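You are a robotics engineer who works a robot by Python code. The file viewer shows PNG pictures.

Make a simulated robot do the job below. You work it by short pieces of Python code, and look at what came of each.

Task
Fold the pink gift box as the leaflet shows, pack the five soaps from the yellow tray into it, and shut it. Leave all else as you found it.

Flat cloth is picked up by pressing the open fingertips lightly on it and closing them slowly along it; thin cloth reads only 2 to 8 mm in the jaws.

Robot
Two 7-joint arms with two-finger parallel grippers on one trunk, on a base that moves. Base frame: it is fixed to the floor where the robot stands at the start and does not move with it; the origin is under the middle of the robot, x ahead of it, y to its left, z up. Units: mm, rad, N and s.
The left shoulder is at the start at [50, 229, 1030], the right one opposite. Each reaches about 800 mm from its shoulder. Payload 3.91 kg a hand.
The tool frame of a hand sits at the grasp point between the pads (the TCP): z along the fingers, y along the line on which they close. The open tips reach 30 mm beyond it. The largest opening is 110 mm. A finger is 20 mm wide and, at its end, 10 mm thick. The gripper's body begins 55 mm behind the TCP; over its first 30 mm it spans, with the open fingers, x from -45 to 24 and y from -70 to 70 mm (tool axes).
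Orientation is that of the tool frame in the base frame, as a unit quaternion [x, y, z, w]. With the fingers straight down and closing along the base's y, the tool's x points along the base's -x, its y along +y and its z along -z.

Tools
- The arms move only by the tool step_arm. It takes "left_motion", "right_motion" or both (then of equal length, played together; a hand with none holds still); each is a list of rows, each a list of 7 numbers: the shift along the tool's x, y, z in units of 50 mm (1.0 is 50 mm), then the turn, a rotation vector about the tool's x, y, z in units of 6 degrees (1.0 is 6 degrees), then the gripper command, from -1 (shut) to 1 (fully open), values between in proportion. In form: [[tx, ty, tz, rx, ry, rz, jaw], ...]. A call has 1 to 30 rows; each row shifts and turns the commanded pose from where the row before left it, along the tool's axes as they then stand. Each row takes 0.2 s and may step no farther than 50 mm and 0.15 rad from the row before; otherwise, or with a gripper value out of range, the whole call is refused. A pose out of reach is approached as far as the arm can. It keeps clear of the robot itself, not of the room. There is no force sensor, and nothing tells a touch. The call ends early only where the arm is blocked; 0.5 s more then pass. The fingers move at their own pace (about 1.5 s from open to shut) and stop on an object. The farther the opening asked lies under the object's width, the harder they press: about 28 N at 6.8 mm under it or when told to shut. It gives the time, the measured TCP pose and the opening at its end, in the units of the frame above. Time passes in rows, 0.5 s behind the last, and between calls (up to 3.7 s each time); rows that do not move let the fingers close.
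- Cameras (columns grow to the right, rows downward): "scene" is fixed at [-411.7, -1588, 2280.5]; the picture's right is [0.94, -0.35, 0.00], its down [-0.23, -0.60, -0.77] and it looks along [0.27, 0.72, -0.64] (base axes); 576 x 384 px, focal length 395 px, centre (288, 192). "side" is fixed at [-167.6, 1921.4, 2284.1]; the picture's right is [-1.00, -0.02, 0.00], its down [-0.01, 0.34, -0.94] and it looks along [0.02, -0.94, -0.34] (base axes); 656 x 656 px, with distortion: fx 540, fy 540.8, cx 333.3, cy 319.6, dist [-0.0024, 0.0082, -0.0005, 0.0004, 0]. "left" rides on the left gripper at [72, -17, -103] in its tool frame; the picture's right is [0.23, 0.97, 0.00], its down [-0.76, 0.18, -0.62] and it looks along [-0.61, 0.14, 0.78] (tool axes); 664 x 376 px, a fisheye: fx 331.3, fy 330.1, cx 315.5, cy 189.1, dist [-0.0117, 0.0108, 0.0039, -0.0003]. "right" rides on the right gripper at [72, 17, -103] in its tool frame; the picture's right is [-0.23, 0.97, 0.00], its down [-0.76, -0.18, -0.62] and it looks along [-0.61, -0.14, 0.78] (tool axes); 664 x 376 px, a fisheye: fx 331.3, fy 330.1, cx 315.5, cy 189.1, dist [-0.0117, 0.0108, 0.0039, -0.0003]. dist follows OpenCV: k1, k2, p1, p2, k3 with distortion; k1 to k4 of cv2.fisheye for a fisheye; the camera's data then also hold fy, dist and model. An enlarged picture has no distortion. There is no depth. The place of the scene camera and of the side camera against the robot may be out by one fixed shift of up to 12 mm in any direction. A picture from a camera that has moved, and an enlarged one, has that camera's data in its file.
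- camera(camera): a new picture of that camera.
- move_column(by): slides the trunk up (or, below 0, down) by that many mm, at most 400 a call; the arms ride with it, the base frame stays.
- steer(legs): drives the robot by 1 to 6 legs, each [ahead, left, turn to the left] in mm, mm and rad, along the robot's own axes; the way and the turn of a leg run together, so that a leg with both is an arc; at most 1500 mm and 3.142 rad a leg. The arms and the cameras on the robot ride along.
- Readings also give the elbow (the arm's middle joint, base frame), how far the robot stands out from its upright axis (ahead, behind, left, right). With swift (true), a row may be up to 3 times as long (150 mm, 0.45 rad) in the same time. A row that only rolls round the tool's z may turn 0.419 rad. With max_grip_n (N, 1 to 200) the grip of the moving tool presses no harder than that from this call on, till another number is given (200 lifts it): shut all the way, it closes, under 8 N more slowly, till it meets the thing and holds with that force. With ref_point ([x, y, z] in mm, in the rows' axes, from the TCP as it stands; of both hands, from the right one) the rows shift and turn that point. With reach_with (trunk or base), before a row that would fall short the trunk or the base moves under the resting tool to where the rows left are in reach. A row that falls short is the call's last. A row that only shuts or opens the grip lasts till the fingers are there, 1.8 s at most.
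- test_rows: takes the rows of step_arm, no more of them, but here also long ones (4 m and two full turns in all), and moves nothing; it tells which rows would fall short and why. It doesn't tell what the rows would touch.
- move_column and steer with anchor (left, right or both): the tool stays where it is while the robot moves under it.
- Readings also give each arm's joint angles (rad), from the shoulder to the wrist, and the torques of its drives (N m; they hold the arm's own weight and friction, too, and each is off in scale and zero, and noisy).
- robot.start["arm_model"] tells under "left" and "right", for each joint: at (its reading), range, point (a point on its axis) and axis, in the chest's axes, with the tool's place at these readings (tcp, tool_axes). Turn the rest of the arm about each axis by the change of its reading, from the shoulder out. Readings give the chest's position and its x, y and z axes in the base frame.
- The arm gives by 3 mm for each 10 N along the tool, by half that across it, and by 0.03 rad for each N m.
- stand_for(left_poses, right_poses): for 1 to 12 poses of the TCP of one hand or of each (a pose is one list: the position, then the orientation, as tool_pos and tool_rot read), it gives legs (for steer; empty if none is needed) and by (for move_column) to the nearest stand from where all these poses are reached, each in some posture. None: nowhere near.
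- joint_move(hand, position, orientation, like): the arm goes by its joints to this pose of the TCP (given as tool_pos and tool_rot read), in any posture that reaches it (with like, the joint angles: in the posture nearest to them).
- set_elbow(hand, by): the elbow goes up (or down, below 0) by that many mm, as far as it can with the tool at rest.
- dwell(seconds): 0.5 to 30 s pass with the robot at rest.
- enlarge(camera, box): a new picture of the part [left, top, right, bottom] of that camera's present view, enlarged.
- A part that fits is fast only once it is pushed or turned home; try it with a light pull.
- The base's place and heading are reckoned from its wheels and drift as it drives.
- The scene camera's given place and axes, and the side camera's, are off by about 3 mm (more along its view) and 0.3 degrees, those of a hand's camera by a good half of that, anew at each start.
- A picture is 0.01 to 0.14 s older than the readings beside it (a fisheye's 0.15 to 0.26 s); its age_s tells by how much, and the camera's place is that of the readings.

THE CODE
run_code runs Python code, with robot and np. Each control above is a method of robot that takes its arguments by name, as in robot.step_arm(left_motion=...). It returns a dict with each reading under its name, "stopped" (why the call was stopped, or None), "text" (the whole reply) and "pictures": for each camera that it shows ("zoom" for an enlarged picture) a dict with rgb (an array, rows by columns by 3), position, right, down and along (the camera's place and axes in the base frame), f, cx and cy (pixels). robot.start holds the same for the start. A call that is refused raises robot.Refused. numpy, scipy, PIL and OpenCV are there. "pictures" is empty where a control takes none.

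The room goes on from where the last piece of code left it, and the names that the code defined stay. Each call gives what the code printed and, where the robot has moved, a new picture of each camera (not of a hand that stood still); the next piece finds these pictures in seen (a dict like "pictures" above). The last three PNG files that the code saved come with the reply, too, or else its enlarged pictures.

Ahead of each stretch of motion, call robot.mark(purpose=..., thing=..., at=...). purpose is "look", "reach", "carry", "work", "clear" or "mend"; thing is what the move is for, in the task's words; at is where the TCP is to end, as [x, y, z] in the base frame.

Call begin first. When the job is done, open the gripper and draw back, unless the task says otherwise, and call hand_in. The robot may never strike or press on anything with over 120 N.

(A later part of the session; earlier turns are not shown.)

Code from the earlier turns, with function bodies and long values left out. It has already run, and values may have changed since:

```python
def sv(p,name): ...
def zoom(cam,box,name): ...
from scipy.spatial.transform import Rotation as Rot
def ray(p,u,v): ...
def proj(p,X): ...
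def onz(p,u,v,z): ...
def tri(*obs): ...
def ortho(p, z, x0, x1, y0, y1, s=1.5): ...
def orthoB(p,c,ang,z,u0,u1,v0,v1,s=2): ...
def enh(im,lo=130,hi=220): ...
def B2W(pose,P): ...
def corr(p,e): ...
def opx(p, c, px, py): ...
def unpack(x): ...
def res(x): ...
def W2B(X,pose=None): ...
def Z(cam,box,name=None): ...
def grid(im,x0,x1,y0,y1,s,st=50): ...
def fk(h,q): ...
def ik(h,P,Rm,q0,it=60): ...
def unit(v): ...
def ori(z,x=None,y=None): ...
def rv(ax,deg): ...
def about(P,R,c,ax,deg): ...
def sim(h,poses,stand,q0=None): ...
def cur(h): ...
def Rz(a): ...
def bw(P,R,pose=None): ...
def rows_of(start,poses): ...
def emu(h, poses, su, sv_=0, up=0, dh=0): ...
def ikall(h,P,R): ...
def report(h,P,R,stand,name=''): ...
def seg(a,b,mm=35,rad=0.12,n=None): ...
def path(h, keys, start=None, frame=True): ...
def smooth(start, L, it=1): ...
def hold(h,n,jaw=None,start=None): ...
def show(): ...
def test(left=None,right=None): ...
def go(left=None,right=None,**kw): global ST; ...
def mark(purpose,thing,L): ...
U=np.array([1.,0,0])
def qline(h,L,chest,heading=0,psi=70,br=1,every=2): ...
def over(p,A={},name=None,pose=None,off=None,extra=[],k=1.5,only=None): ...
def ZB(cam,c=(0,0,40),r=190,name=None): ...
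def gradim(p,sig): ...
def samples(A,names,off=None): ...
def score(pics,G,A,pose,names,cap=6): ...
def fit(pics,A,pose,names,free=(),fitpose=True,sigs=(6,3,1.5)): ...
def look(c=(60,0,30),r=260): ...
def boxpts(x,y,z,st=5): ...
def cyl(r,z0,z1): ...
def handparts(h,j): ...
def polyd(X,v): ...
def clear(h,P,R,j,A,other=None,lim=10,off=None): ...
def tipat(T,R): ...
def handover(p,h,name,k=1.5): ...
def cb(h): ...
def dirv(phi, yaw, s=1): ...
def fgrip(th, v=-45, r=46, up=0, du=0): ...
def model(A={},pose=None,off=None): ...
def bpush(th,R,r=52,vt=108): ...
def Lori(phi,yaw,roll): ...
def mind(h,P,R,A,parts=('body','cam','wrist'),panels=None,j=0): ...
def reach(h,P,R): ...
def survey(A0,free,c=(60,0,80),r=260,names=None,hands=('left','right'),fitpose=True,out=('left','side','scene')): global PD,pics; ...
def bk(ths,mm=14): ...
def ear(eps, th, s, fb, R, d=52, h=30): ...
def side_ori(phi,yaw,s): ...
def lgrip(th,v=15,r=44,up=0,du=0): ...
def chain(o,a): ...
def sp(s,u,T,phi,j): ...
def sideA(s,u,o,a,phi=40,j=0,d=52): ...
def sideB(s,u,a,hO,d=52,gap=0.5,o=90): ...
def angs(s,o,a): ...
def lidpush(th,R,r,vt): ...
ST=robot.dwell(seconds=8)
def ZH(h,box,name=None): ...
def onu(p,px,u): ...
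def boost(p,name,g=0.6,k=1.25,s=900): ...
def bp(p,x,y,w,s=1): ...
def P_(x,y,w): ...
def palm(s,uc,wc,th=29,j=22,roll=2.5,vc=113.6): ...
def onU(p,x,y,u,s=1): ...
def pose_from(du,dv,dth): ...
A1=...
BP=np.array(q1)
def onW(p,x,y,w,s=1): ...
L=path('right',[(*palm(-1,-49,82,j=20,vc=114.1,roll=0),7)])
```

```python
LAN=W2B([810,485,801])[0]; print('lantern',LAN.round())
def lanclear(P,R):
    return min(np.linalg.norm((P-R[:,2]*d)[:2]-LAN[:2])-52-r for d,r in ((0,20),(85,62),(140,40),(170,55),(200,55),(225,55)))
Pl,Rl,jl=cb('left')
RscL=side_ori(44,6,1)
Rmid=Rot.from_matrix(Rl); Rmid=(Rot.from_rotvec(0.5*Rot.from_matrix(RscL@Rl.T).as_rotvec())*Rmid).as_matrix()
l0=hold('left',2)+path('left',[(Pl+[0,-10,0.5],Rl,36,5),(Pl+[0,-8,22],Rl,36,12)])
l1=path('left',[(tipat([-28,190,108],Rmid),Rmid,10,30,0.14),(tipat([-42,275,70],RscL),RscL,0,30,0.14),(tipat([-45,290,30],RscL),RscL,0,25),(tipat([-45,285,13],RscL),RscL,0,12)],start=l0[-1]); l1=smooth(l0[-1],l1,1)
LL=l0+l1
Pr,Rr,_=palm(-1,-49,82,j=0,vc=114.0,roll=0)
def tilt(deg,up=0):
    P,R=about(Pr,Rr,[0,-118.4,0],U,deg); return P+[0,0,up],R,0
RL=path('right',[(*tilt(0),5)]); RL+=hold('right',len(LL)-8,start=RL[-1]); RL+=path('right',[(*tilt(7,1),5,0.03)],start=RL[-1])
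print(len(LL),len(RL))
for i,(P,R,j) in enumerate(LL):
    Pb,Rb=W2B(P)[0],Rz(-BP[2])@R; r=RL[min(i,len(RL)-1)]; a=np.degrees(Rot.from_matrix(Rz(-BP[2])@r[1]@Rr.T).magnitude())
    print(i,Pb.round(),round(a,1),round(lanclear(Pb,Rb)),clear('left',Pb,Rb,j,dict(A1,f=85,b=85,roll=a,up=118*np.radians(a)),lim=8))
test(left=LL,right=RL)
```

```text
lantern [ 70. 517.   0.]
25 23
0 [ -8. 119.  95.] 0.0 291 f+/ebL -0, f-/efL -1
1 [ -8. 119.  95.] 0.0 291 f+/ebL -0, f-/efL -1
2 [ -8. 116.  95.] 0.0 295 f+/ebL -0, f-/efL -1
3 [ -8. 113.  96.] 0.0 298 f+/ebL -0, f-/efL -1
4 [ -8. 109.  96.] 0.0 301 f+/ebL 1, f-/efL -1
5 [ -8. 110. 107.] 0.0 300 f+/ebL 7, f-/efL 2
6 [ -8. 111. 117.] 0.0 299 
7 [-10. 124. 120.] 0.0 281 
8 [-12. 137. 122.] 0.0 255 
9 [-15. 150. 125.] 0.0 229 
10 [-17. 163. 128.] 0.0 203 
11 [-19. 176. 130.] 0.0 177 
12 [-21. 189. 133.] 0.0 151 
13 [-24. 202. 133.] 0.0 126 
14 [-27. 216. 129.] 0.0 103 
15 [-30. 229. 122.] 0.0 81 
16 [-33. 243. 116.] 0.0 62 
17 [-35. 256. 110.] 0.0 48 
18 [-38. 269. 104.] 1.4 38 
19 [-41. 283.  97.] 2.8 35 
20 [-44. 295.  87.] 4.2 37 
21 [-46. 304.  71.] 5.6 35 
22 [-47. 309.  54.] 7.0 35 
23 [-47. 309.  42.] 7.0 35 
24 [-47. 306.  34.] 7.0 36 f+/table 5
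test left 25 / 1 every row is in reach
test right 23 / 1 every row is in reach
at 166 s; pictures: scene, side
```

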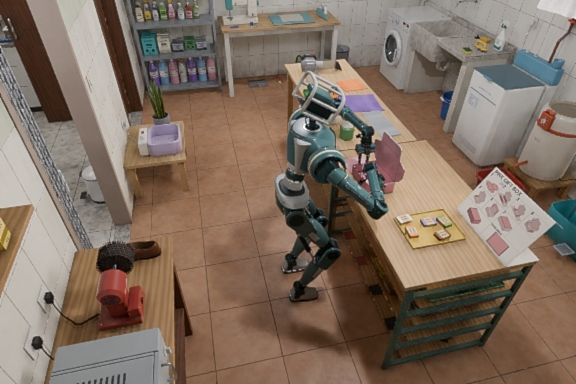

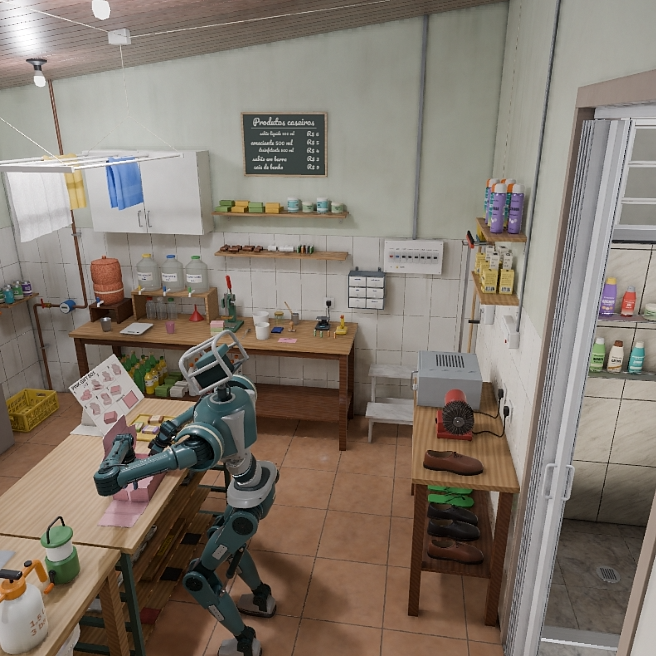

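```python
mark('reach','pink gift box, left side wall (right hand holds and tips the box)',LL)
go(left=LL,right=RL)
AN=dict(f=85,b=85,ebL=84,efL=84,ebR=90,efR=90,oR=90,mR=82,iR=98)
A,q=survey(dict(AN,roll=6,up=13),['f','b','roll','up'],c=(0,90,60),r=250,hands=('left',),out=('left','side','scene'))
```

```text
left B [-45.7 305.7  32.7] err [ 1.5 -0.8 -1.1] [ 0.  -0.1 -0.1] jaw 0.1 q [ 0.99  1.51 -1.58  1.85  2.35 -0.78 -0.14] elb [-292.  545.  327.]
right B [  -1.4 -118.5   45. ] err [ 0.8  1.1 -1.2] [-0.2 -0.2  0.1] jaw 9.0 q [ 0.86  0.69 -1.29  2.11 -2.57  1.4  -1.87] elb [-211. -414.  191.]
t 171.8 base [294.1, 7.5, -0.138] chest [294.3, 9.1, 1150.4]
{'f': 89.7, 'b': 87.6, 'ebL': 84.0, 'efL': 84.0, 'ebR': 90.0, 'efR': 90.0, 'oR': 90.0, 'mR': 82.0, 'iR': 98.0, 'roll': 6.5, 'up': 10.6} pose in box frame [ 4.5 -2.1  0. ] -0.37
at 172 s; pictures: scene, right, left, side, a.png, b.png, c.png
```

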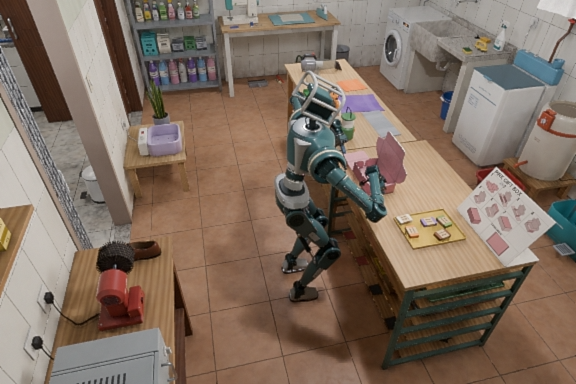

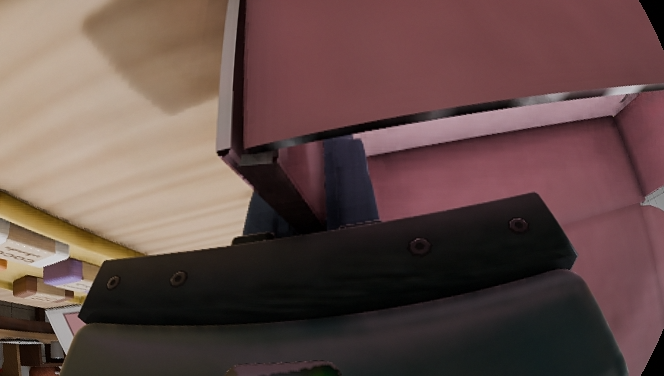

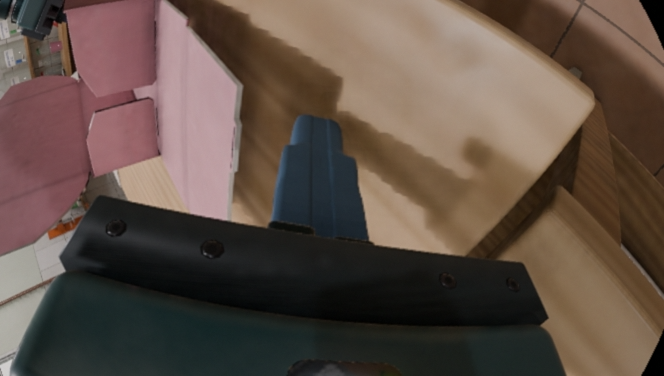

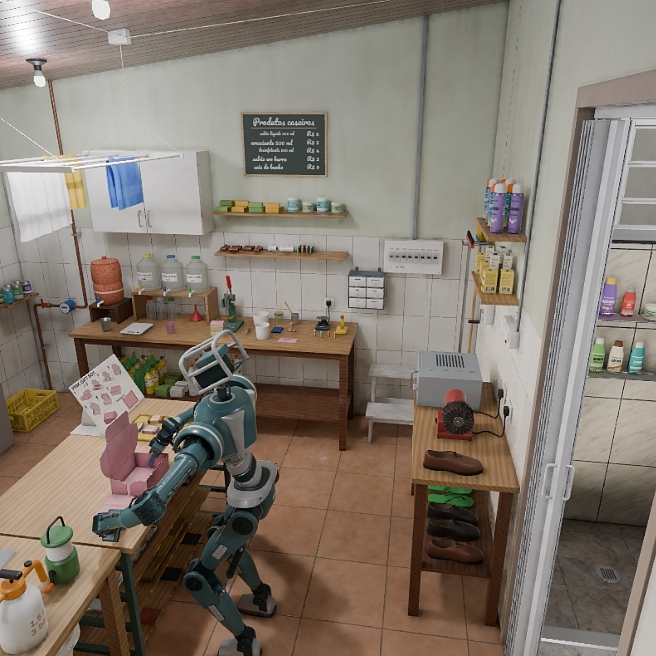

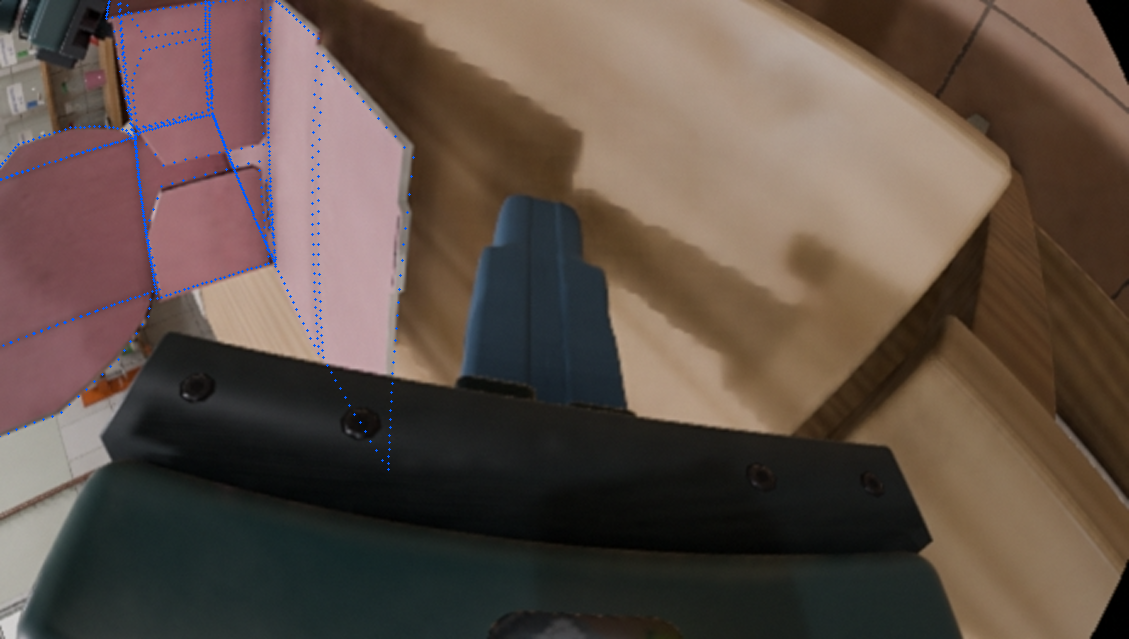

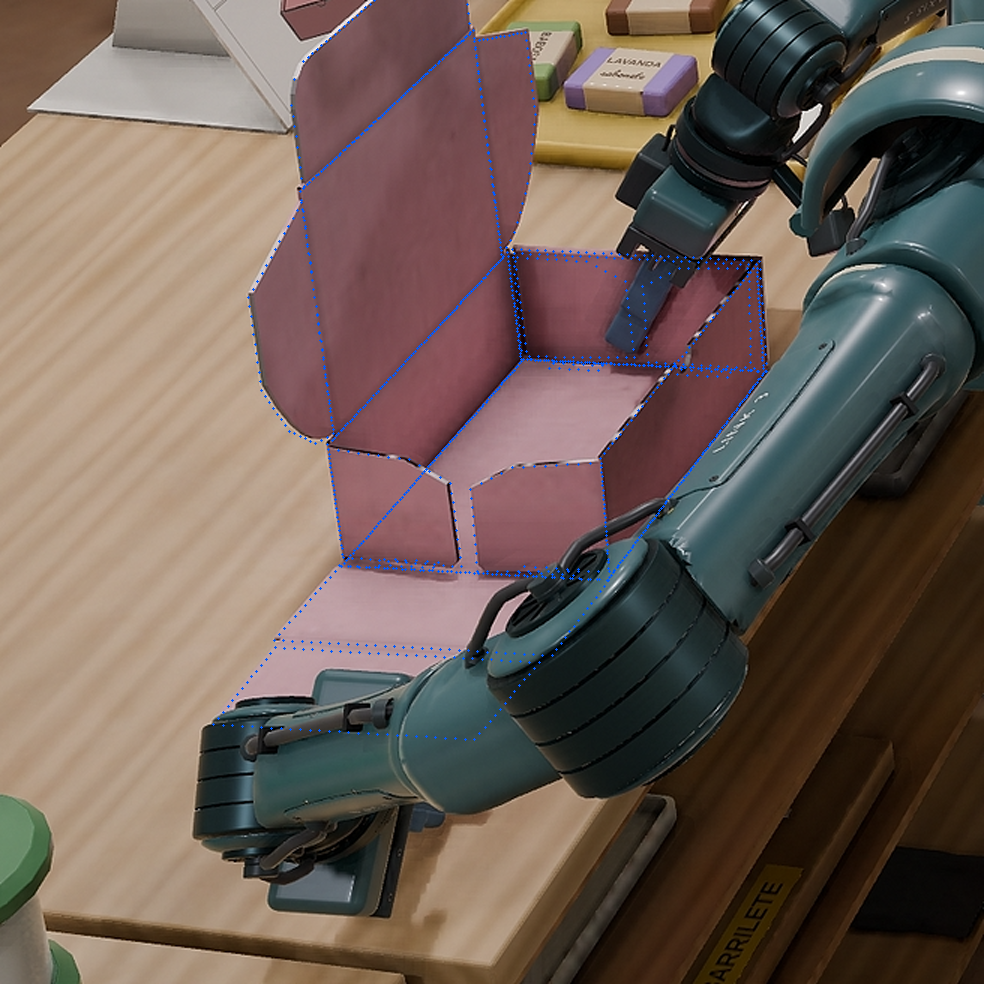

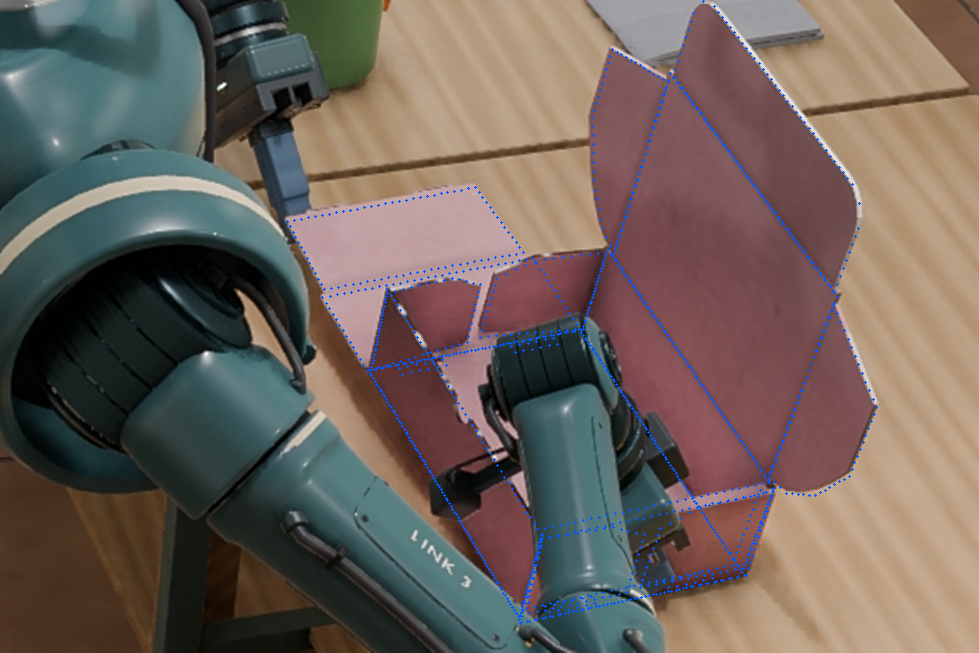

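```python
LI=path('left',[(tipat([-45,261,13],RscL),RscL,0,14)])
RL=hold('right',len(LI)+1)+path('right',[(*tilt(0,-0.3),5,0.032)])
BP=pose_from(3,-0.5,-0.3); LAN=W2B([810,485,801])[0]
LS=path('left',[(*sideA(1,-47,17,17,phi=43,d=57),6),(*sideA(1,-44,30,30,phi=41,d=56),18),(*sideA(1,-36,47,47,d=54),24),(*sideA(1,-28,68,70,j=12),25),(*sideA(1,-25,88,92,j=30),14)],start=LI[-1])
for i,(P,R,j) in enumerate(LI+LS):
    Pb,Rb=W2B(P)[0],Rz(-BP[2])@R; print(i,(Pb+30*Rb[:,2]).round(),round(lanclear(Pb,Rb)),round(j))
print(len(RL))
if test(left=LI+LS,right=RL):
    mark('work','pink gift box, left side wall',LS); go(left=LI+LS,right=RL)
A,q=survey(dict(AN,f=88,b=87,ebL=90,efL=90,oL=88,mL=4,iL=0),['f','b','oL','mL','iL'],c=(0,60,70),r=210,hands=('left',),out=('left','side','scene'))
```

```text
0 [-49. 273.  13.] 41 0
1 [-49. 261.  13.] 46 0
2 [-49. 260.  18.] 41 0
3 [-48. 259.  23.] 36 0
4 [-48. 257.  28.] 32 0
5 [-47. 256.  33.] 27 0
6 [-46. 250.  47.] 28 0
7 [-44. 243.  61.] 29 0
8 [-40. 230.  76.] 34 0
9 [-36. 217.  92.] 39 0
10 [-32. 197. 102.] 52 6
11 [-28. 177. 113.] 66 12
12 [-27. 163. 114.] 77 18
13 [-26. 149. 114.] 89 24
14 [-25. 135. 115.] 101 30
7
test left 15 / 1 every row is in reach
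test right 7 / 1 every row is in reach
left B [-25.1 157.6 134.5] err [-0.1 -0.6 -0. ] [ 0.3 -0.3 -0.2] jaw 29.7 q [ 1.25  1.26 -1.52  2.06  2.1  -0.8   0.52] elb [-227.  519.  314.]
right B [  -4.3 -112.2   44. ] err [ 0.3  1.3 -0.7] [ 0.  -0.1 -0.3] jaw 9.0 q [ 0.88  0.61 -1.32  2.08 -2.62  1.54 -1.87] elb [-194. -398.  185.]
t 175.1 base [294.1, 7.5, -0.138] chest [295.2, 10.0, 1151.9]
{'f': 90.5, 'b': 86.8, 'ebL': 90.0, 'efL': 90.0, 'ebR': 90.0, 'efR': 90.0, 'oR': 90.0, 'mR': 82.0, 'iR': 98.0, 'oL': 81.3, 'mL': 9.1, 'iL': 14.1} pose in box frame [-1.4 -0.7  0. ] -1.0
at 175 s; pictures: scene, right, left, side, a.png, b.png, c.png
```

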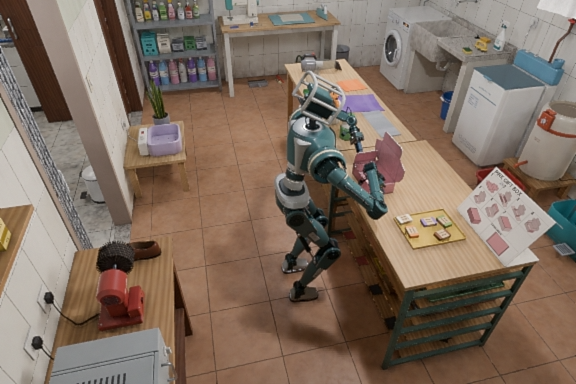

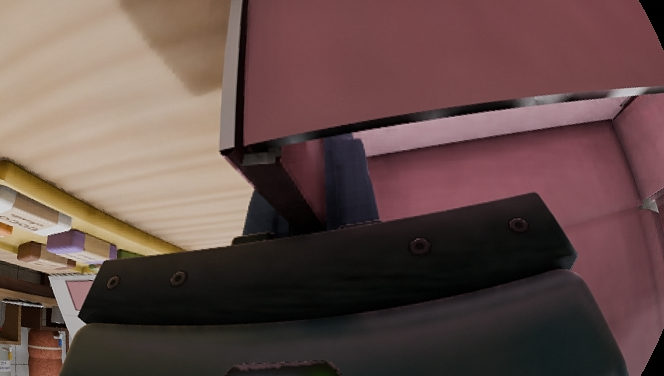

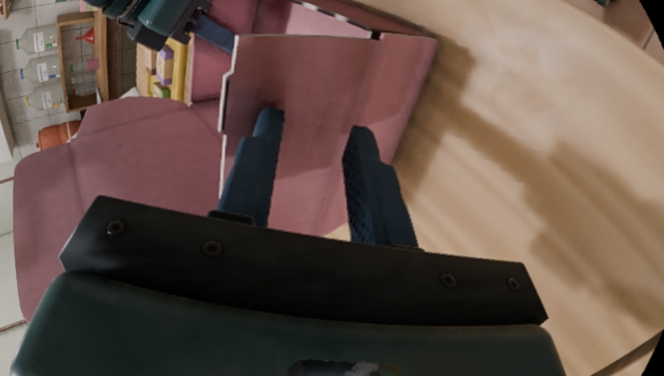

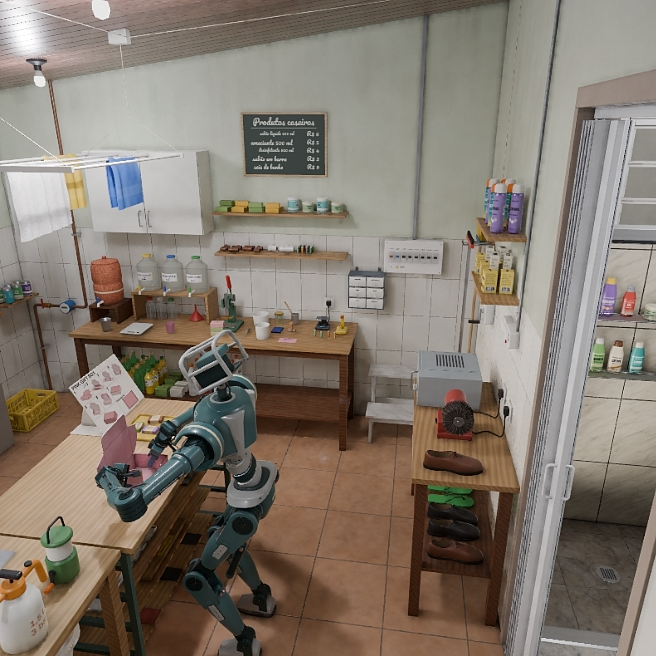

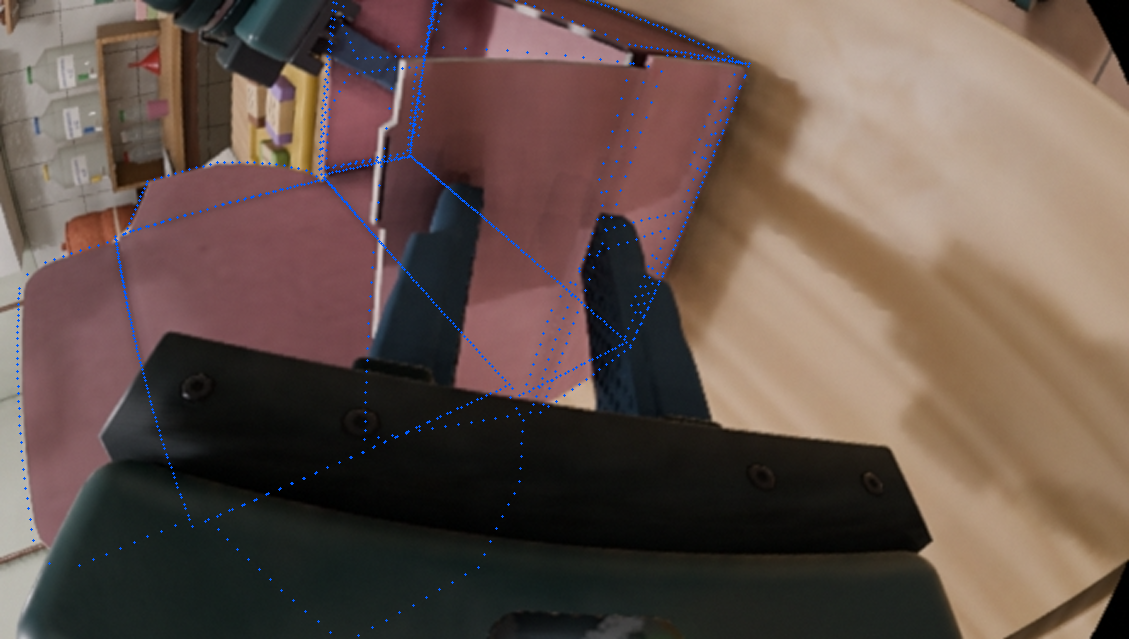

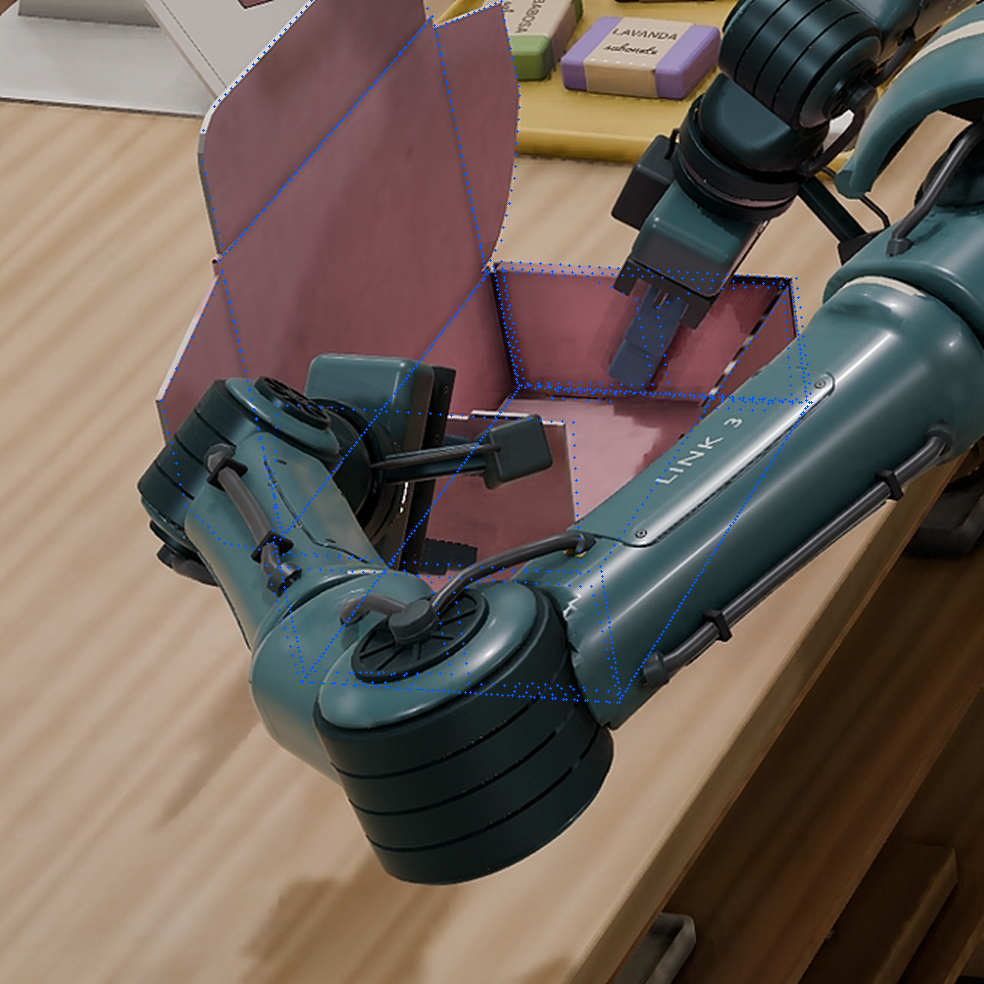

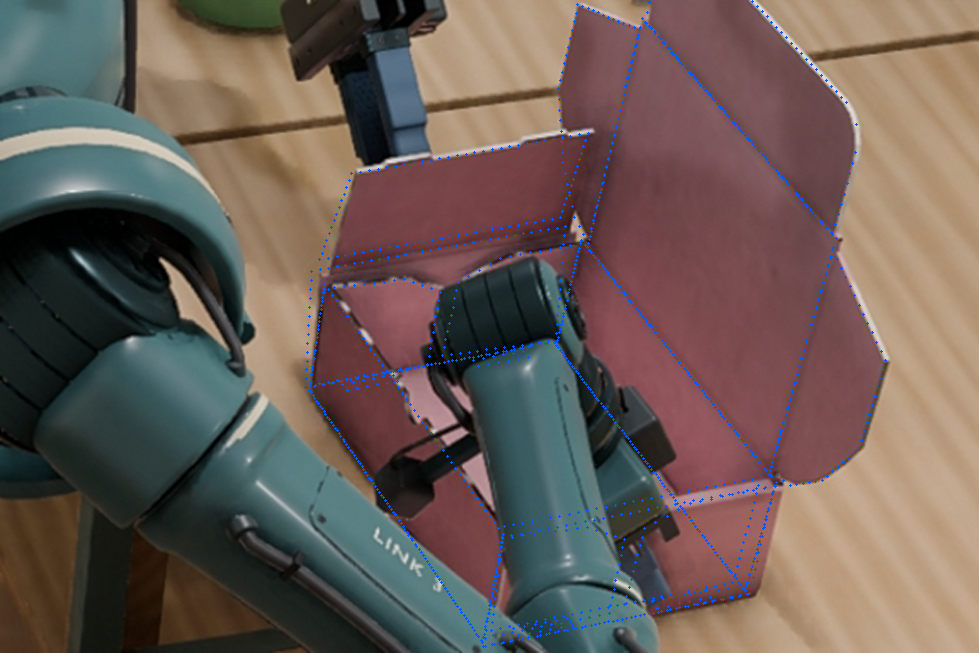

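```python
LS=path('left',[(*sideA(1,-24,91,112,j=48),8),(*sideB(1,-22,130,68,gap=3),8),(*sideB(1,-18,150,55,gap=2),8),(*sideB(1,-16,168,45,gap=1),8),(*sideB(1,-14,180,38,gap=0.5),8)])
print([round(k[2]) for k in LS])
for a,hO in ((150,55),(180,38),(215,24),(254,22.5)): print(a,clear('left',*sideB(1,-12,a,hO),dict(AN,f=89,b=87,ebL=90,efL=90,**angs(1,90,a)),other=cb('right'),lim=12))
if test(left=LS):
    mark('work','pink gift box, left inner wall',LS); go(left=LS)
boost(ZH('left',[230,0,500,200]),'a.png',0.8,1.05); ZB('scene',(0,90,60),110,'b.png'); ZB('side',(0,90,60),130,'c.png')
```

```text
[36, 42, 48, 54, 61, 67, 71, 74, 75, 75, 74, 73]
150 f+/efL 4, f+/ebL 9, f+/oL 1, f-/iL 0
180 f+/efL 4, f+/ebL 8, f+/oL 1, f-/iL 0
215 f+/efL 4, f+/ebL 7, f+/oL 1, f-/iL 0
254 f+/efL 4, f+/ebL 7, f+/oL 1, f-/efL 11, f-/iL 0
test left 12 / 1 every row is in reach
left B [-14.5 109.6  84.5] err [-0.5  2.2  0.5] [ 0.1 -0.  -0. ] jaw 73.8 q [ 1.38  1.01 -1.72  2.02  1.72 -0.79  0.93] elb [-157.  475.  309.]
right B [  -4.4 -114.1   44.4] err [ 0.2 -0.6 -0.3] [-0.2 -0.2 -0.3] jaw 9.0 q [ 0.89  0.61 -1.32  2.09 -2.62  1.55 -1.87] elb [-197. -395.  182.]
t 178.0 base [294.1, 7.5, -0.138] chest [294.6, 9.8, 1149.5]
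at 178 s; pictures: scene, left, side, a.png, b.png, c.png
```

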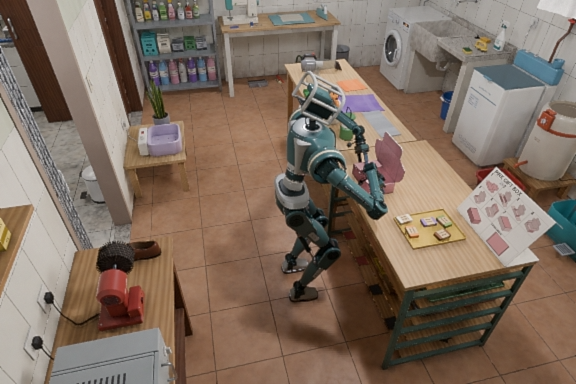

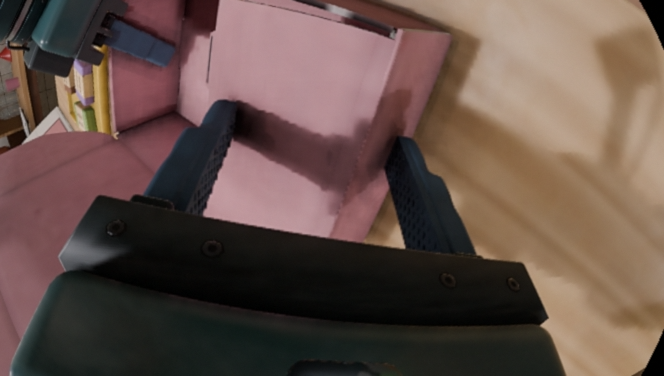

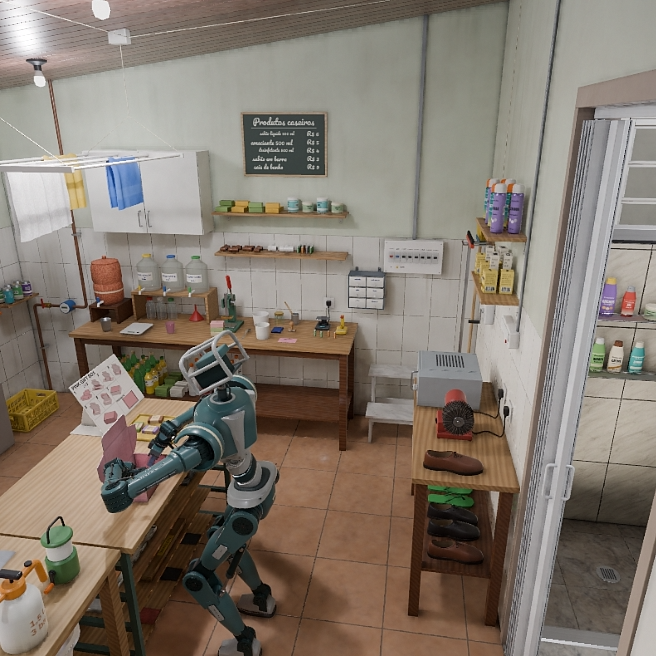

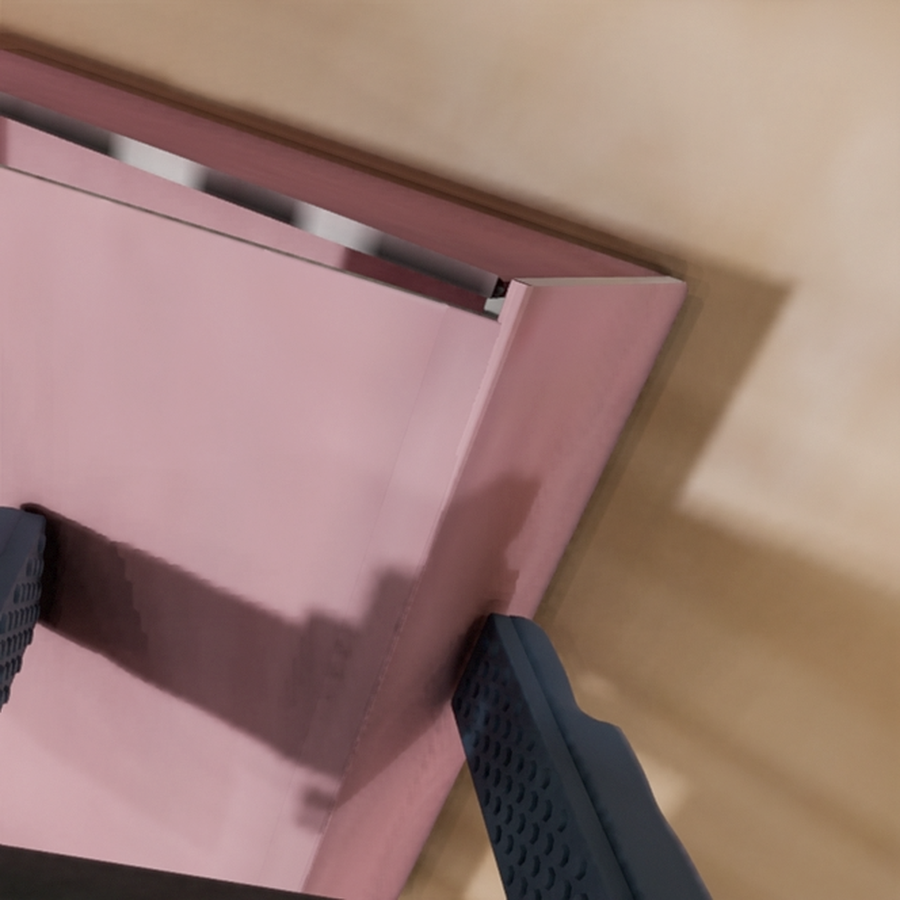

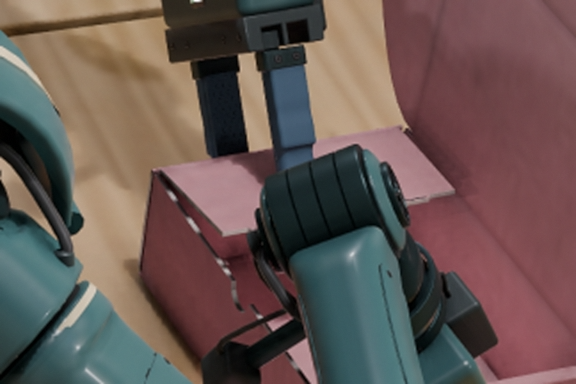

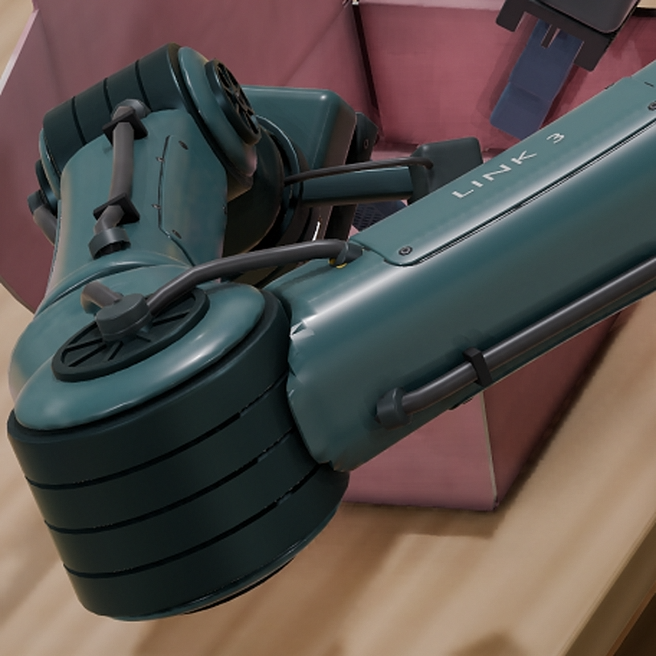

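```python
def sh(k,dv): return k[0]+[0,dv,0],k[1],k[2]
ks=[sh(sideB(1,-12,a,h),1.5) for a,h in ((200,29),(215,24),(228,22.5),(240,22),(254,22.5))]
LS=path('left',[(*k,7,0.07) for k in ks]); print([round(float(p[2]),1) for p in LS])
LP=path('left',[(*palm(1,-45,84,j=13,vc=114.6),12,0.14)],start=LS[-1]); print([round(float(p[2]),1) for p in LP])
for P,R,j in LP: print(W2B(P)[0].round(),clear('left',W2B(P)[0],Rz(-BP[2])@R,j,dict(AN,f=89,b=87,ebL=90,efL=90,**angs(1,90,265)),other=cb('right'),lim=9))
if test(left=LS+LP):
    go(left=LS)
boost(ZH('left',[230,0,500,200]),'a.png',0.8,1.05); ZB('scene',(0,90,60),110,'b.png')
```

```text
[69.8, 66.3, 62.0, 57.7, 52.7, 47.7, 42.6, 37.5, 31.2, 24.9]
[21.9, 18.9, 16.0, 13.0]
[ -9. 114.  52.] f+/efL 6, f+/ebL 6, f+/oL 3, f-/efL 8, f-/iL 3
[ -5. 114.  51.] f+/efL 6, f+/ebL 6, f+/oL 3, f-/efL 7, f-/ebL 8, f-/iL 1
[ -2. 114.  49.] f+/efL 7, f+/ebL 6, f+/oL 3, f-/efL 6, f-/ebL 6, f-/oL 9, f-/iL -1
[  2. 115.  47.] f+/efL 5, f+/ebL 5, f+/oL 2, f+/iL 8, f-/efL 4, f-/ebL 3, f-/oL 6, f-/iL -1, body/oL 8, body/iL 7
test left 14 / 1 every row is in reach
left B [-10.9 113.4  55.9] err [1.1 0.1 1.7] [ 0.3 -0.3  0. ] jaw 28.3 q [ 1.54  0.76 -1.88  1.97  1.46 -1.11  1.31] elb [-99. 416. 333.]
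right B [  -4.4 -114.    44.4] err [ 0.2 -0.5 -0.3] [-0.1 -0.2 -0.3] jaw 9.0 q [ 0.89  0.61 -1.32  2.09 -2.62  1.55 -1.87] elb [-197. -395.  182.]
t 180.7 base [294.1, 7.4, -0.138] chest [294.9, 10.4, 1148.9]
at 181 s; pictures: scene, left, side, a.png, b.png
```

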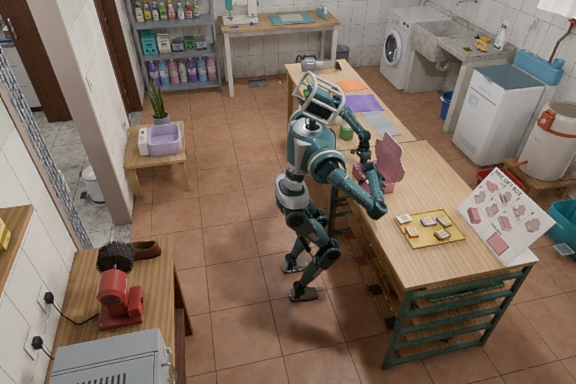

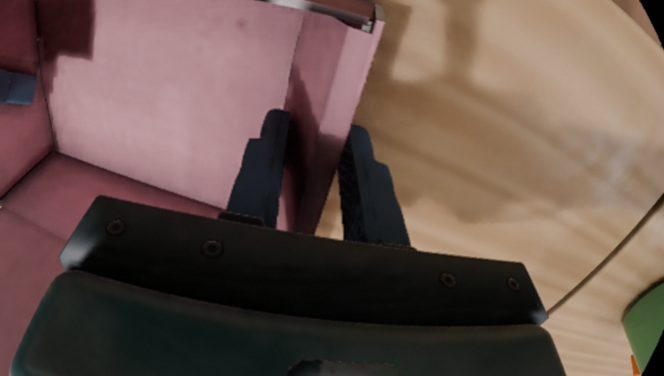

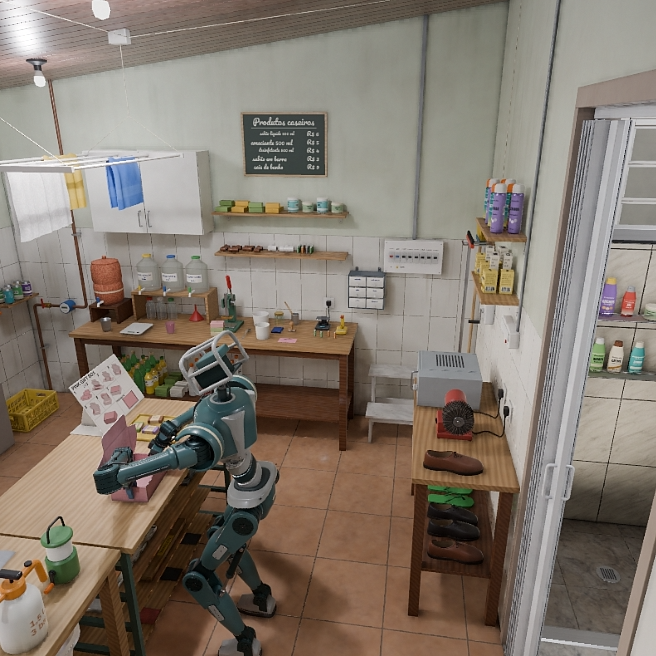

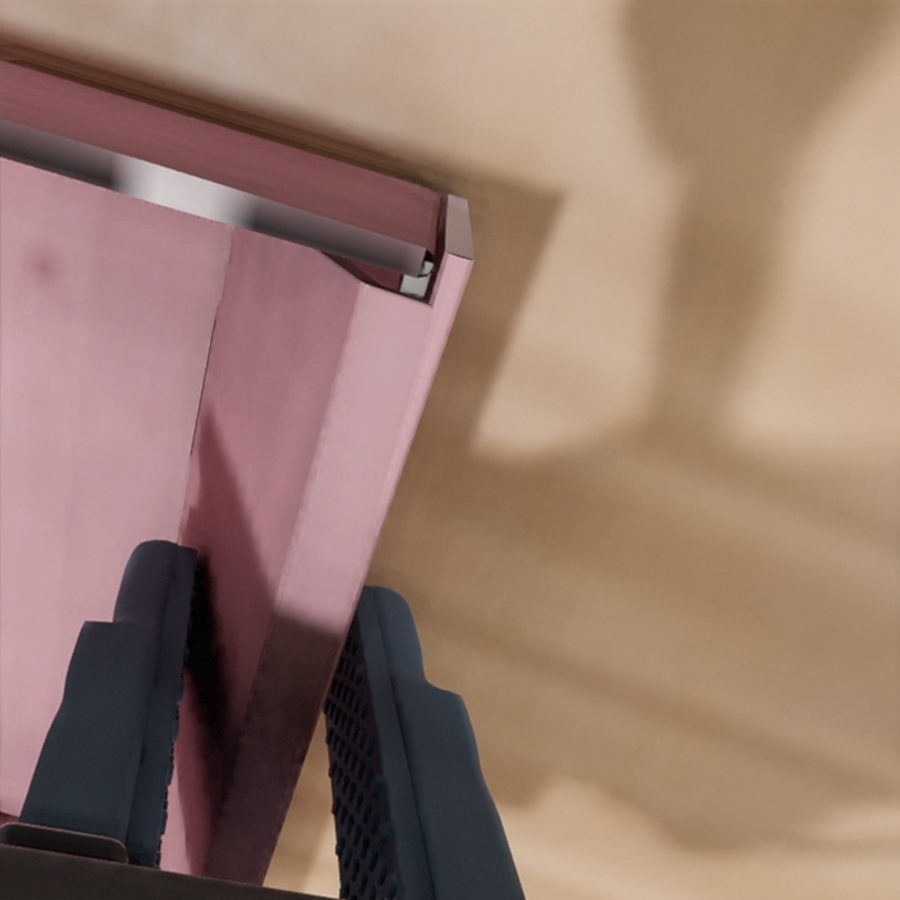

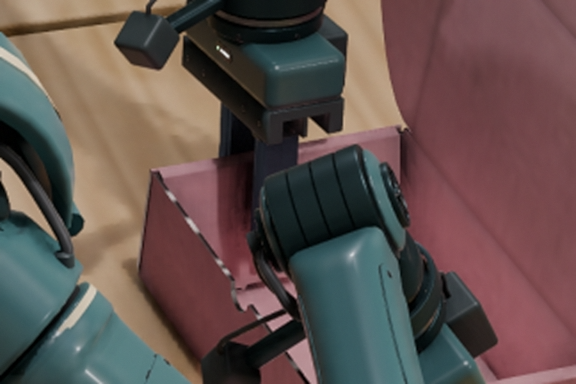

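```python
pz=ZH('left',[230,0,500,200]); s=pz['rgb'].shape[1]/900; print(W2B(pz['position'])[0].round(1))
print('outer top',onW(pz,473,260,74.5,s),onW(pz,264,884,74.5,s),'outer bottom',onW(pz,468,198,1.4,s),onW(pz,448,194,1.4,s))
print('front wall top',onW(pz,0,158,73.5,s),onW(pz,417,277,73.5,s),'front bottom',onW(pz,0,62,0.5,s),onW(pz,440,192,0.5,s))
print('bridge',onW(pz,431,306,75.5,s),onW(pz,360,281,75.5,s),onW(pz,207,875,75.5,s))
print('inner bottom',onW(pz,231,228,6,s),'tab',onW(pz,217,310,3,s),onW(pz,191,455,3,s))
P,R=cur('left'); Pb=W2B(P)[0]; Rb=Rz(-BP[2])@R
print([ (Pb+Rb@[0,y,30]).round(1) for y in (-14.1,14.1)])
boost(ZH('left',[270,0,350,130]),'a.png',0.8,1.1)
```

```text
[-85.1 113.  159.2]
outer top [-75.8 118.5  74.5] [  0.5 118.4  74.5] outer bottom [-75.2 119.6   1.4] [-74.9 116.6   1.4]
front wall top [-73.1  77.7  73.5] [-73.4 114.5  73.5] front bottom [-74.8  47.2   0.5] [-74.8 115.4   0.5]
bridge [-71.9 116.3  75.5] [-72.2 110.   75.5] [  0.8 110.7  75.5]
inner bottom [-63.3  86.4   6. ] tab [-51.1  86.    3. ] [-26.7  86.    3. ]
[array([-10.8,  94.5,  28.7]), array([-10.8, 122.3,  24. ])]
at 181 s; pictures: a.png
```

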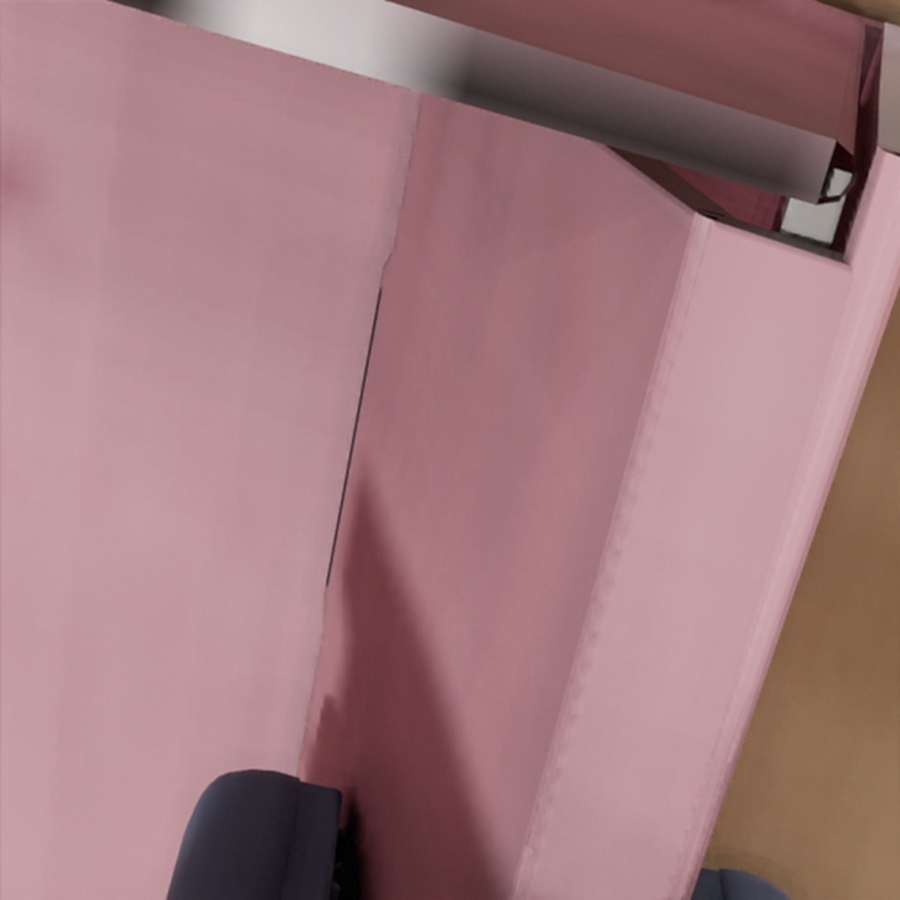

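```python
r=robot.camera(camera='left'); print(r['text'][:900])
print(ST['left_joint torques'])
pl=r['pictures']['left']
P,R=cur('left')
for j in (24.9,28.3):
    print(j,proj(pl,np.array([P+R@[10,y,30] for y in (-j/2,j/2)])).round(1))
for j in (24.9,28.3):
    print(j,(proj(pz,np.array([P+R@[10,y,30] for y in (-j/2,j/2)]))/s).round(1))
```

```text
taken
[9.56, -0.35, 5.71, -0.06, 0.04, 0.34, 0.1]
24.9 [[294.7 114.7]
 [349.2 126.1]]
28.3 [[290.9 114. ]
 [352.8 126.9]]
24.9 [[208.  557. ]
 [356.  588.5]]
28.3 [[197.6 554.8]
 [365.9 590.6]]
at 181 s; pictures: none, as the robot has not moved
```

```python
def sq(phi,cI,j,jc=None,u=-10):
    yp=np.array([-np.sin(np.radians(phi)),np.cos(np.radians(phi))]); k=sp(1,u,np.array(cI)-yp*j/2,phi,j); return k[0],k[1],(j if jc is None else jc)
ks=[sq(90,(95,30.5),25),sq(92,(102,31.5),18.5,14),sq(92.5,(109.5,32),10.5,0)]
for k in ks: print(k[0].round(1),k[2])
LS=path('left',[(*ks[0],4,0.06),(*ks[1],2,0.06),(*ks[2],2,0.06)]); LS+=hold('left',2,start=LS[-1]); print([round(float(p[2]),1) for p in LS])
if test(left=LS):
    mark('work','pink gift box, left inner wall pressed out against the ears',LS); go(left=LS)
print(ST['text'][:260])
boost(ZH('left',[230,0,430,160]),'a.png',0.8,1.05); boost(ZH('left',[285,0,385,110]),'b.png',0.7,1.1)
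```

```text
[-10.  107.5  60.5] 25
[-10.  110.2  61.8] 14
[-10.  113.4  62.2] 0
[24.9, 25.0, 25.0, 19.5, 14.0, 7.0, 0.0, 0.0, 0.0]
test left 9 / 1 every row is in reach
left B [ -9.1 111.5  62. ] err [ 0.9 -1.9 -0.2] [-1.7 -0.1 -0.3] jaw 23.8 q [ 1.58  0.64 -1.9   1.93  1.46 -1.28  1.38] elb [-82. 384. 342.]
right B [  -5.  -111.5   44.8] err [-0.3  2.   0.1] [ 0.5 -0.2 -0.3] jaw 9.1 q [ 0.89  0.61 -1.31  2.09 -2.62  1.54 -1.87] elb [-196. -395.  182.]
t 182.7 base [294.1, 7.5, -0.138] chest [295.1, 10.6, 1149.0]
clock: 182.7
left_tool_pos: [713.4, 83.3, 863.0]
left_tool_rot: [0.032, 0.999, 0.007, 0.001]
left_gripper_width: 23.8
left_joint angles: [1.585, 0.637, -1.902, 1.93, 1.461, -1.278, 1.382]
left_joint torques: [11.56, 0.53, 5.27, -0.94, -0.51, -1.39, -0.01]
left
at 183 s; pictures: scene, left, side, a.png, b.png
```

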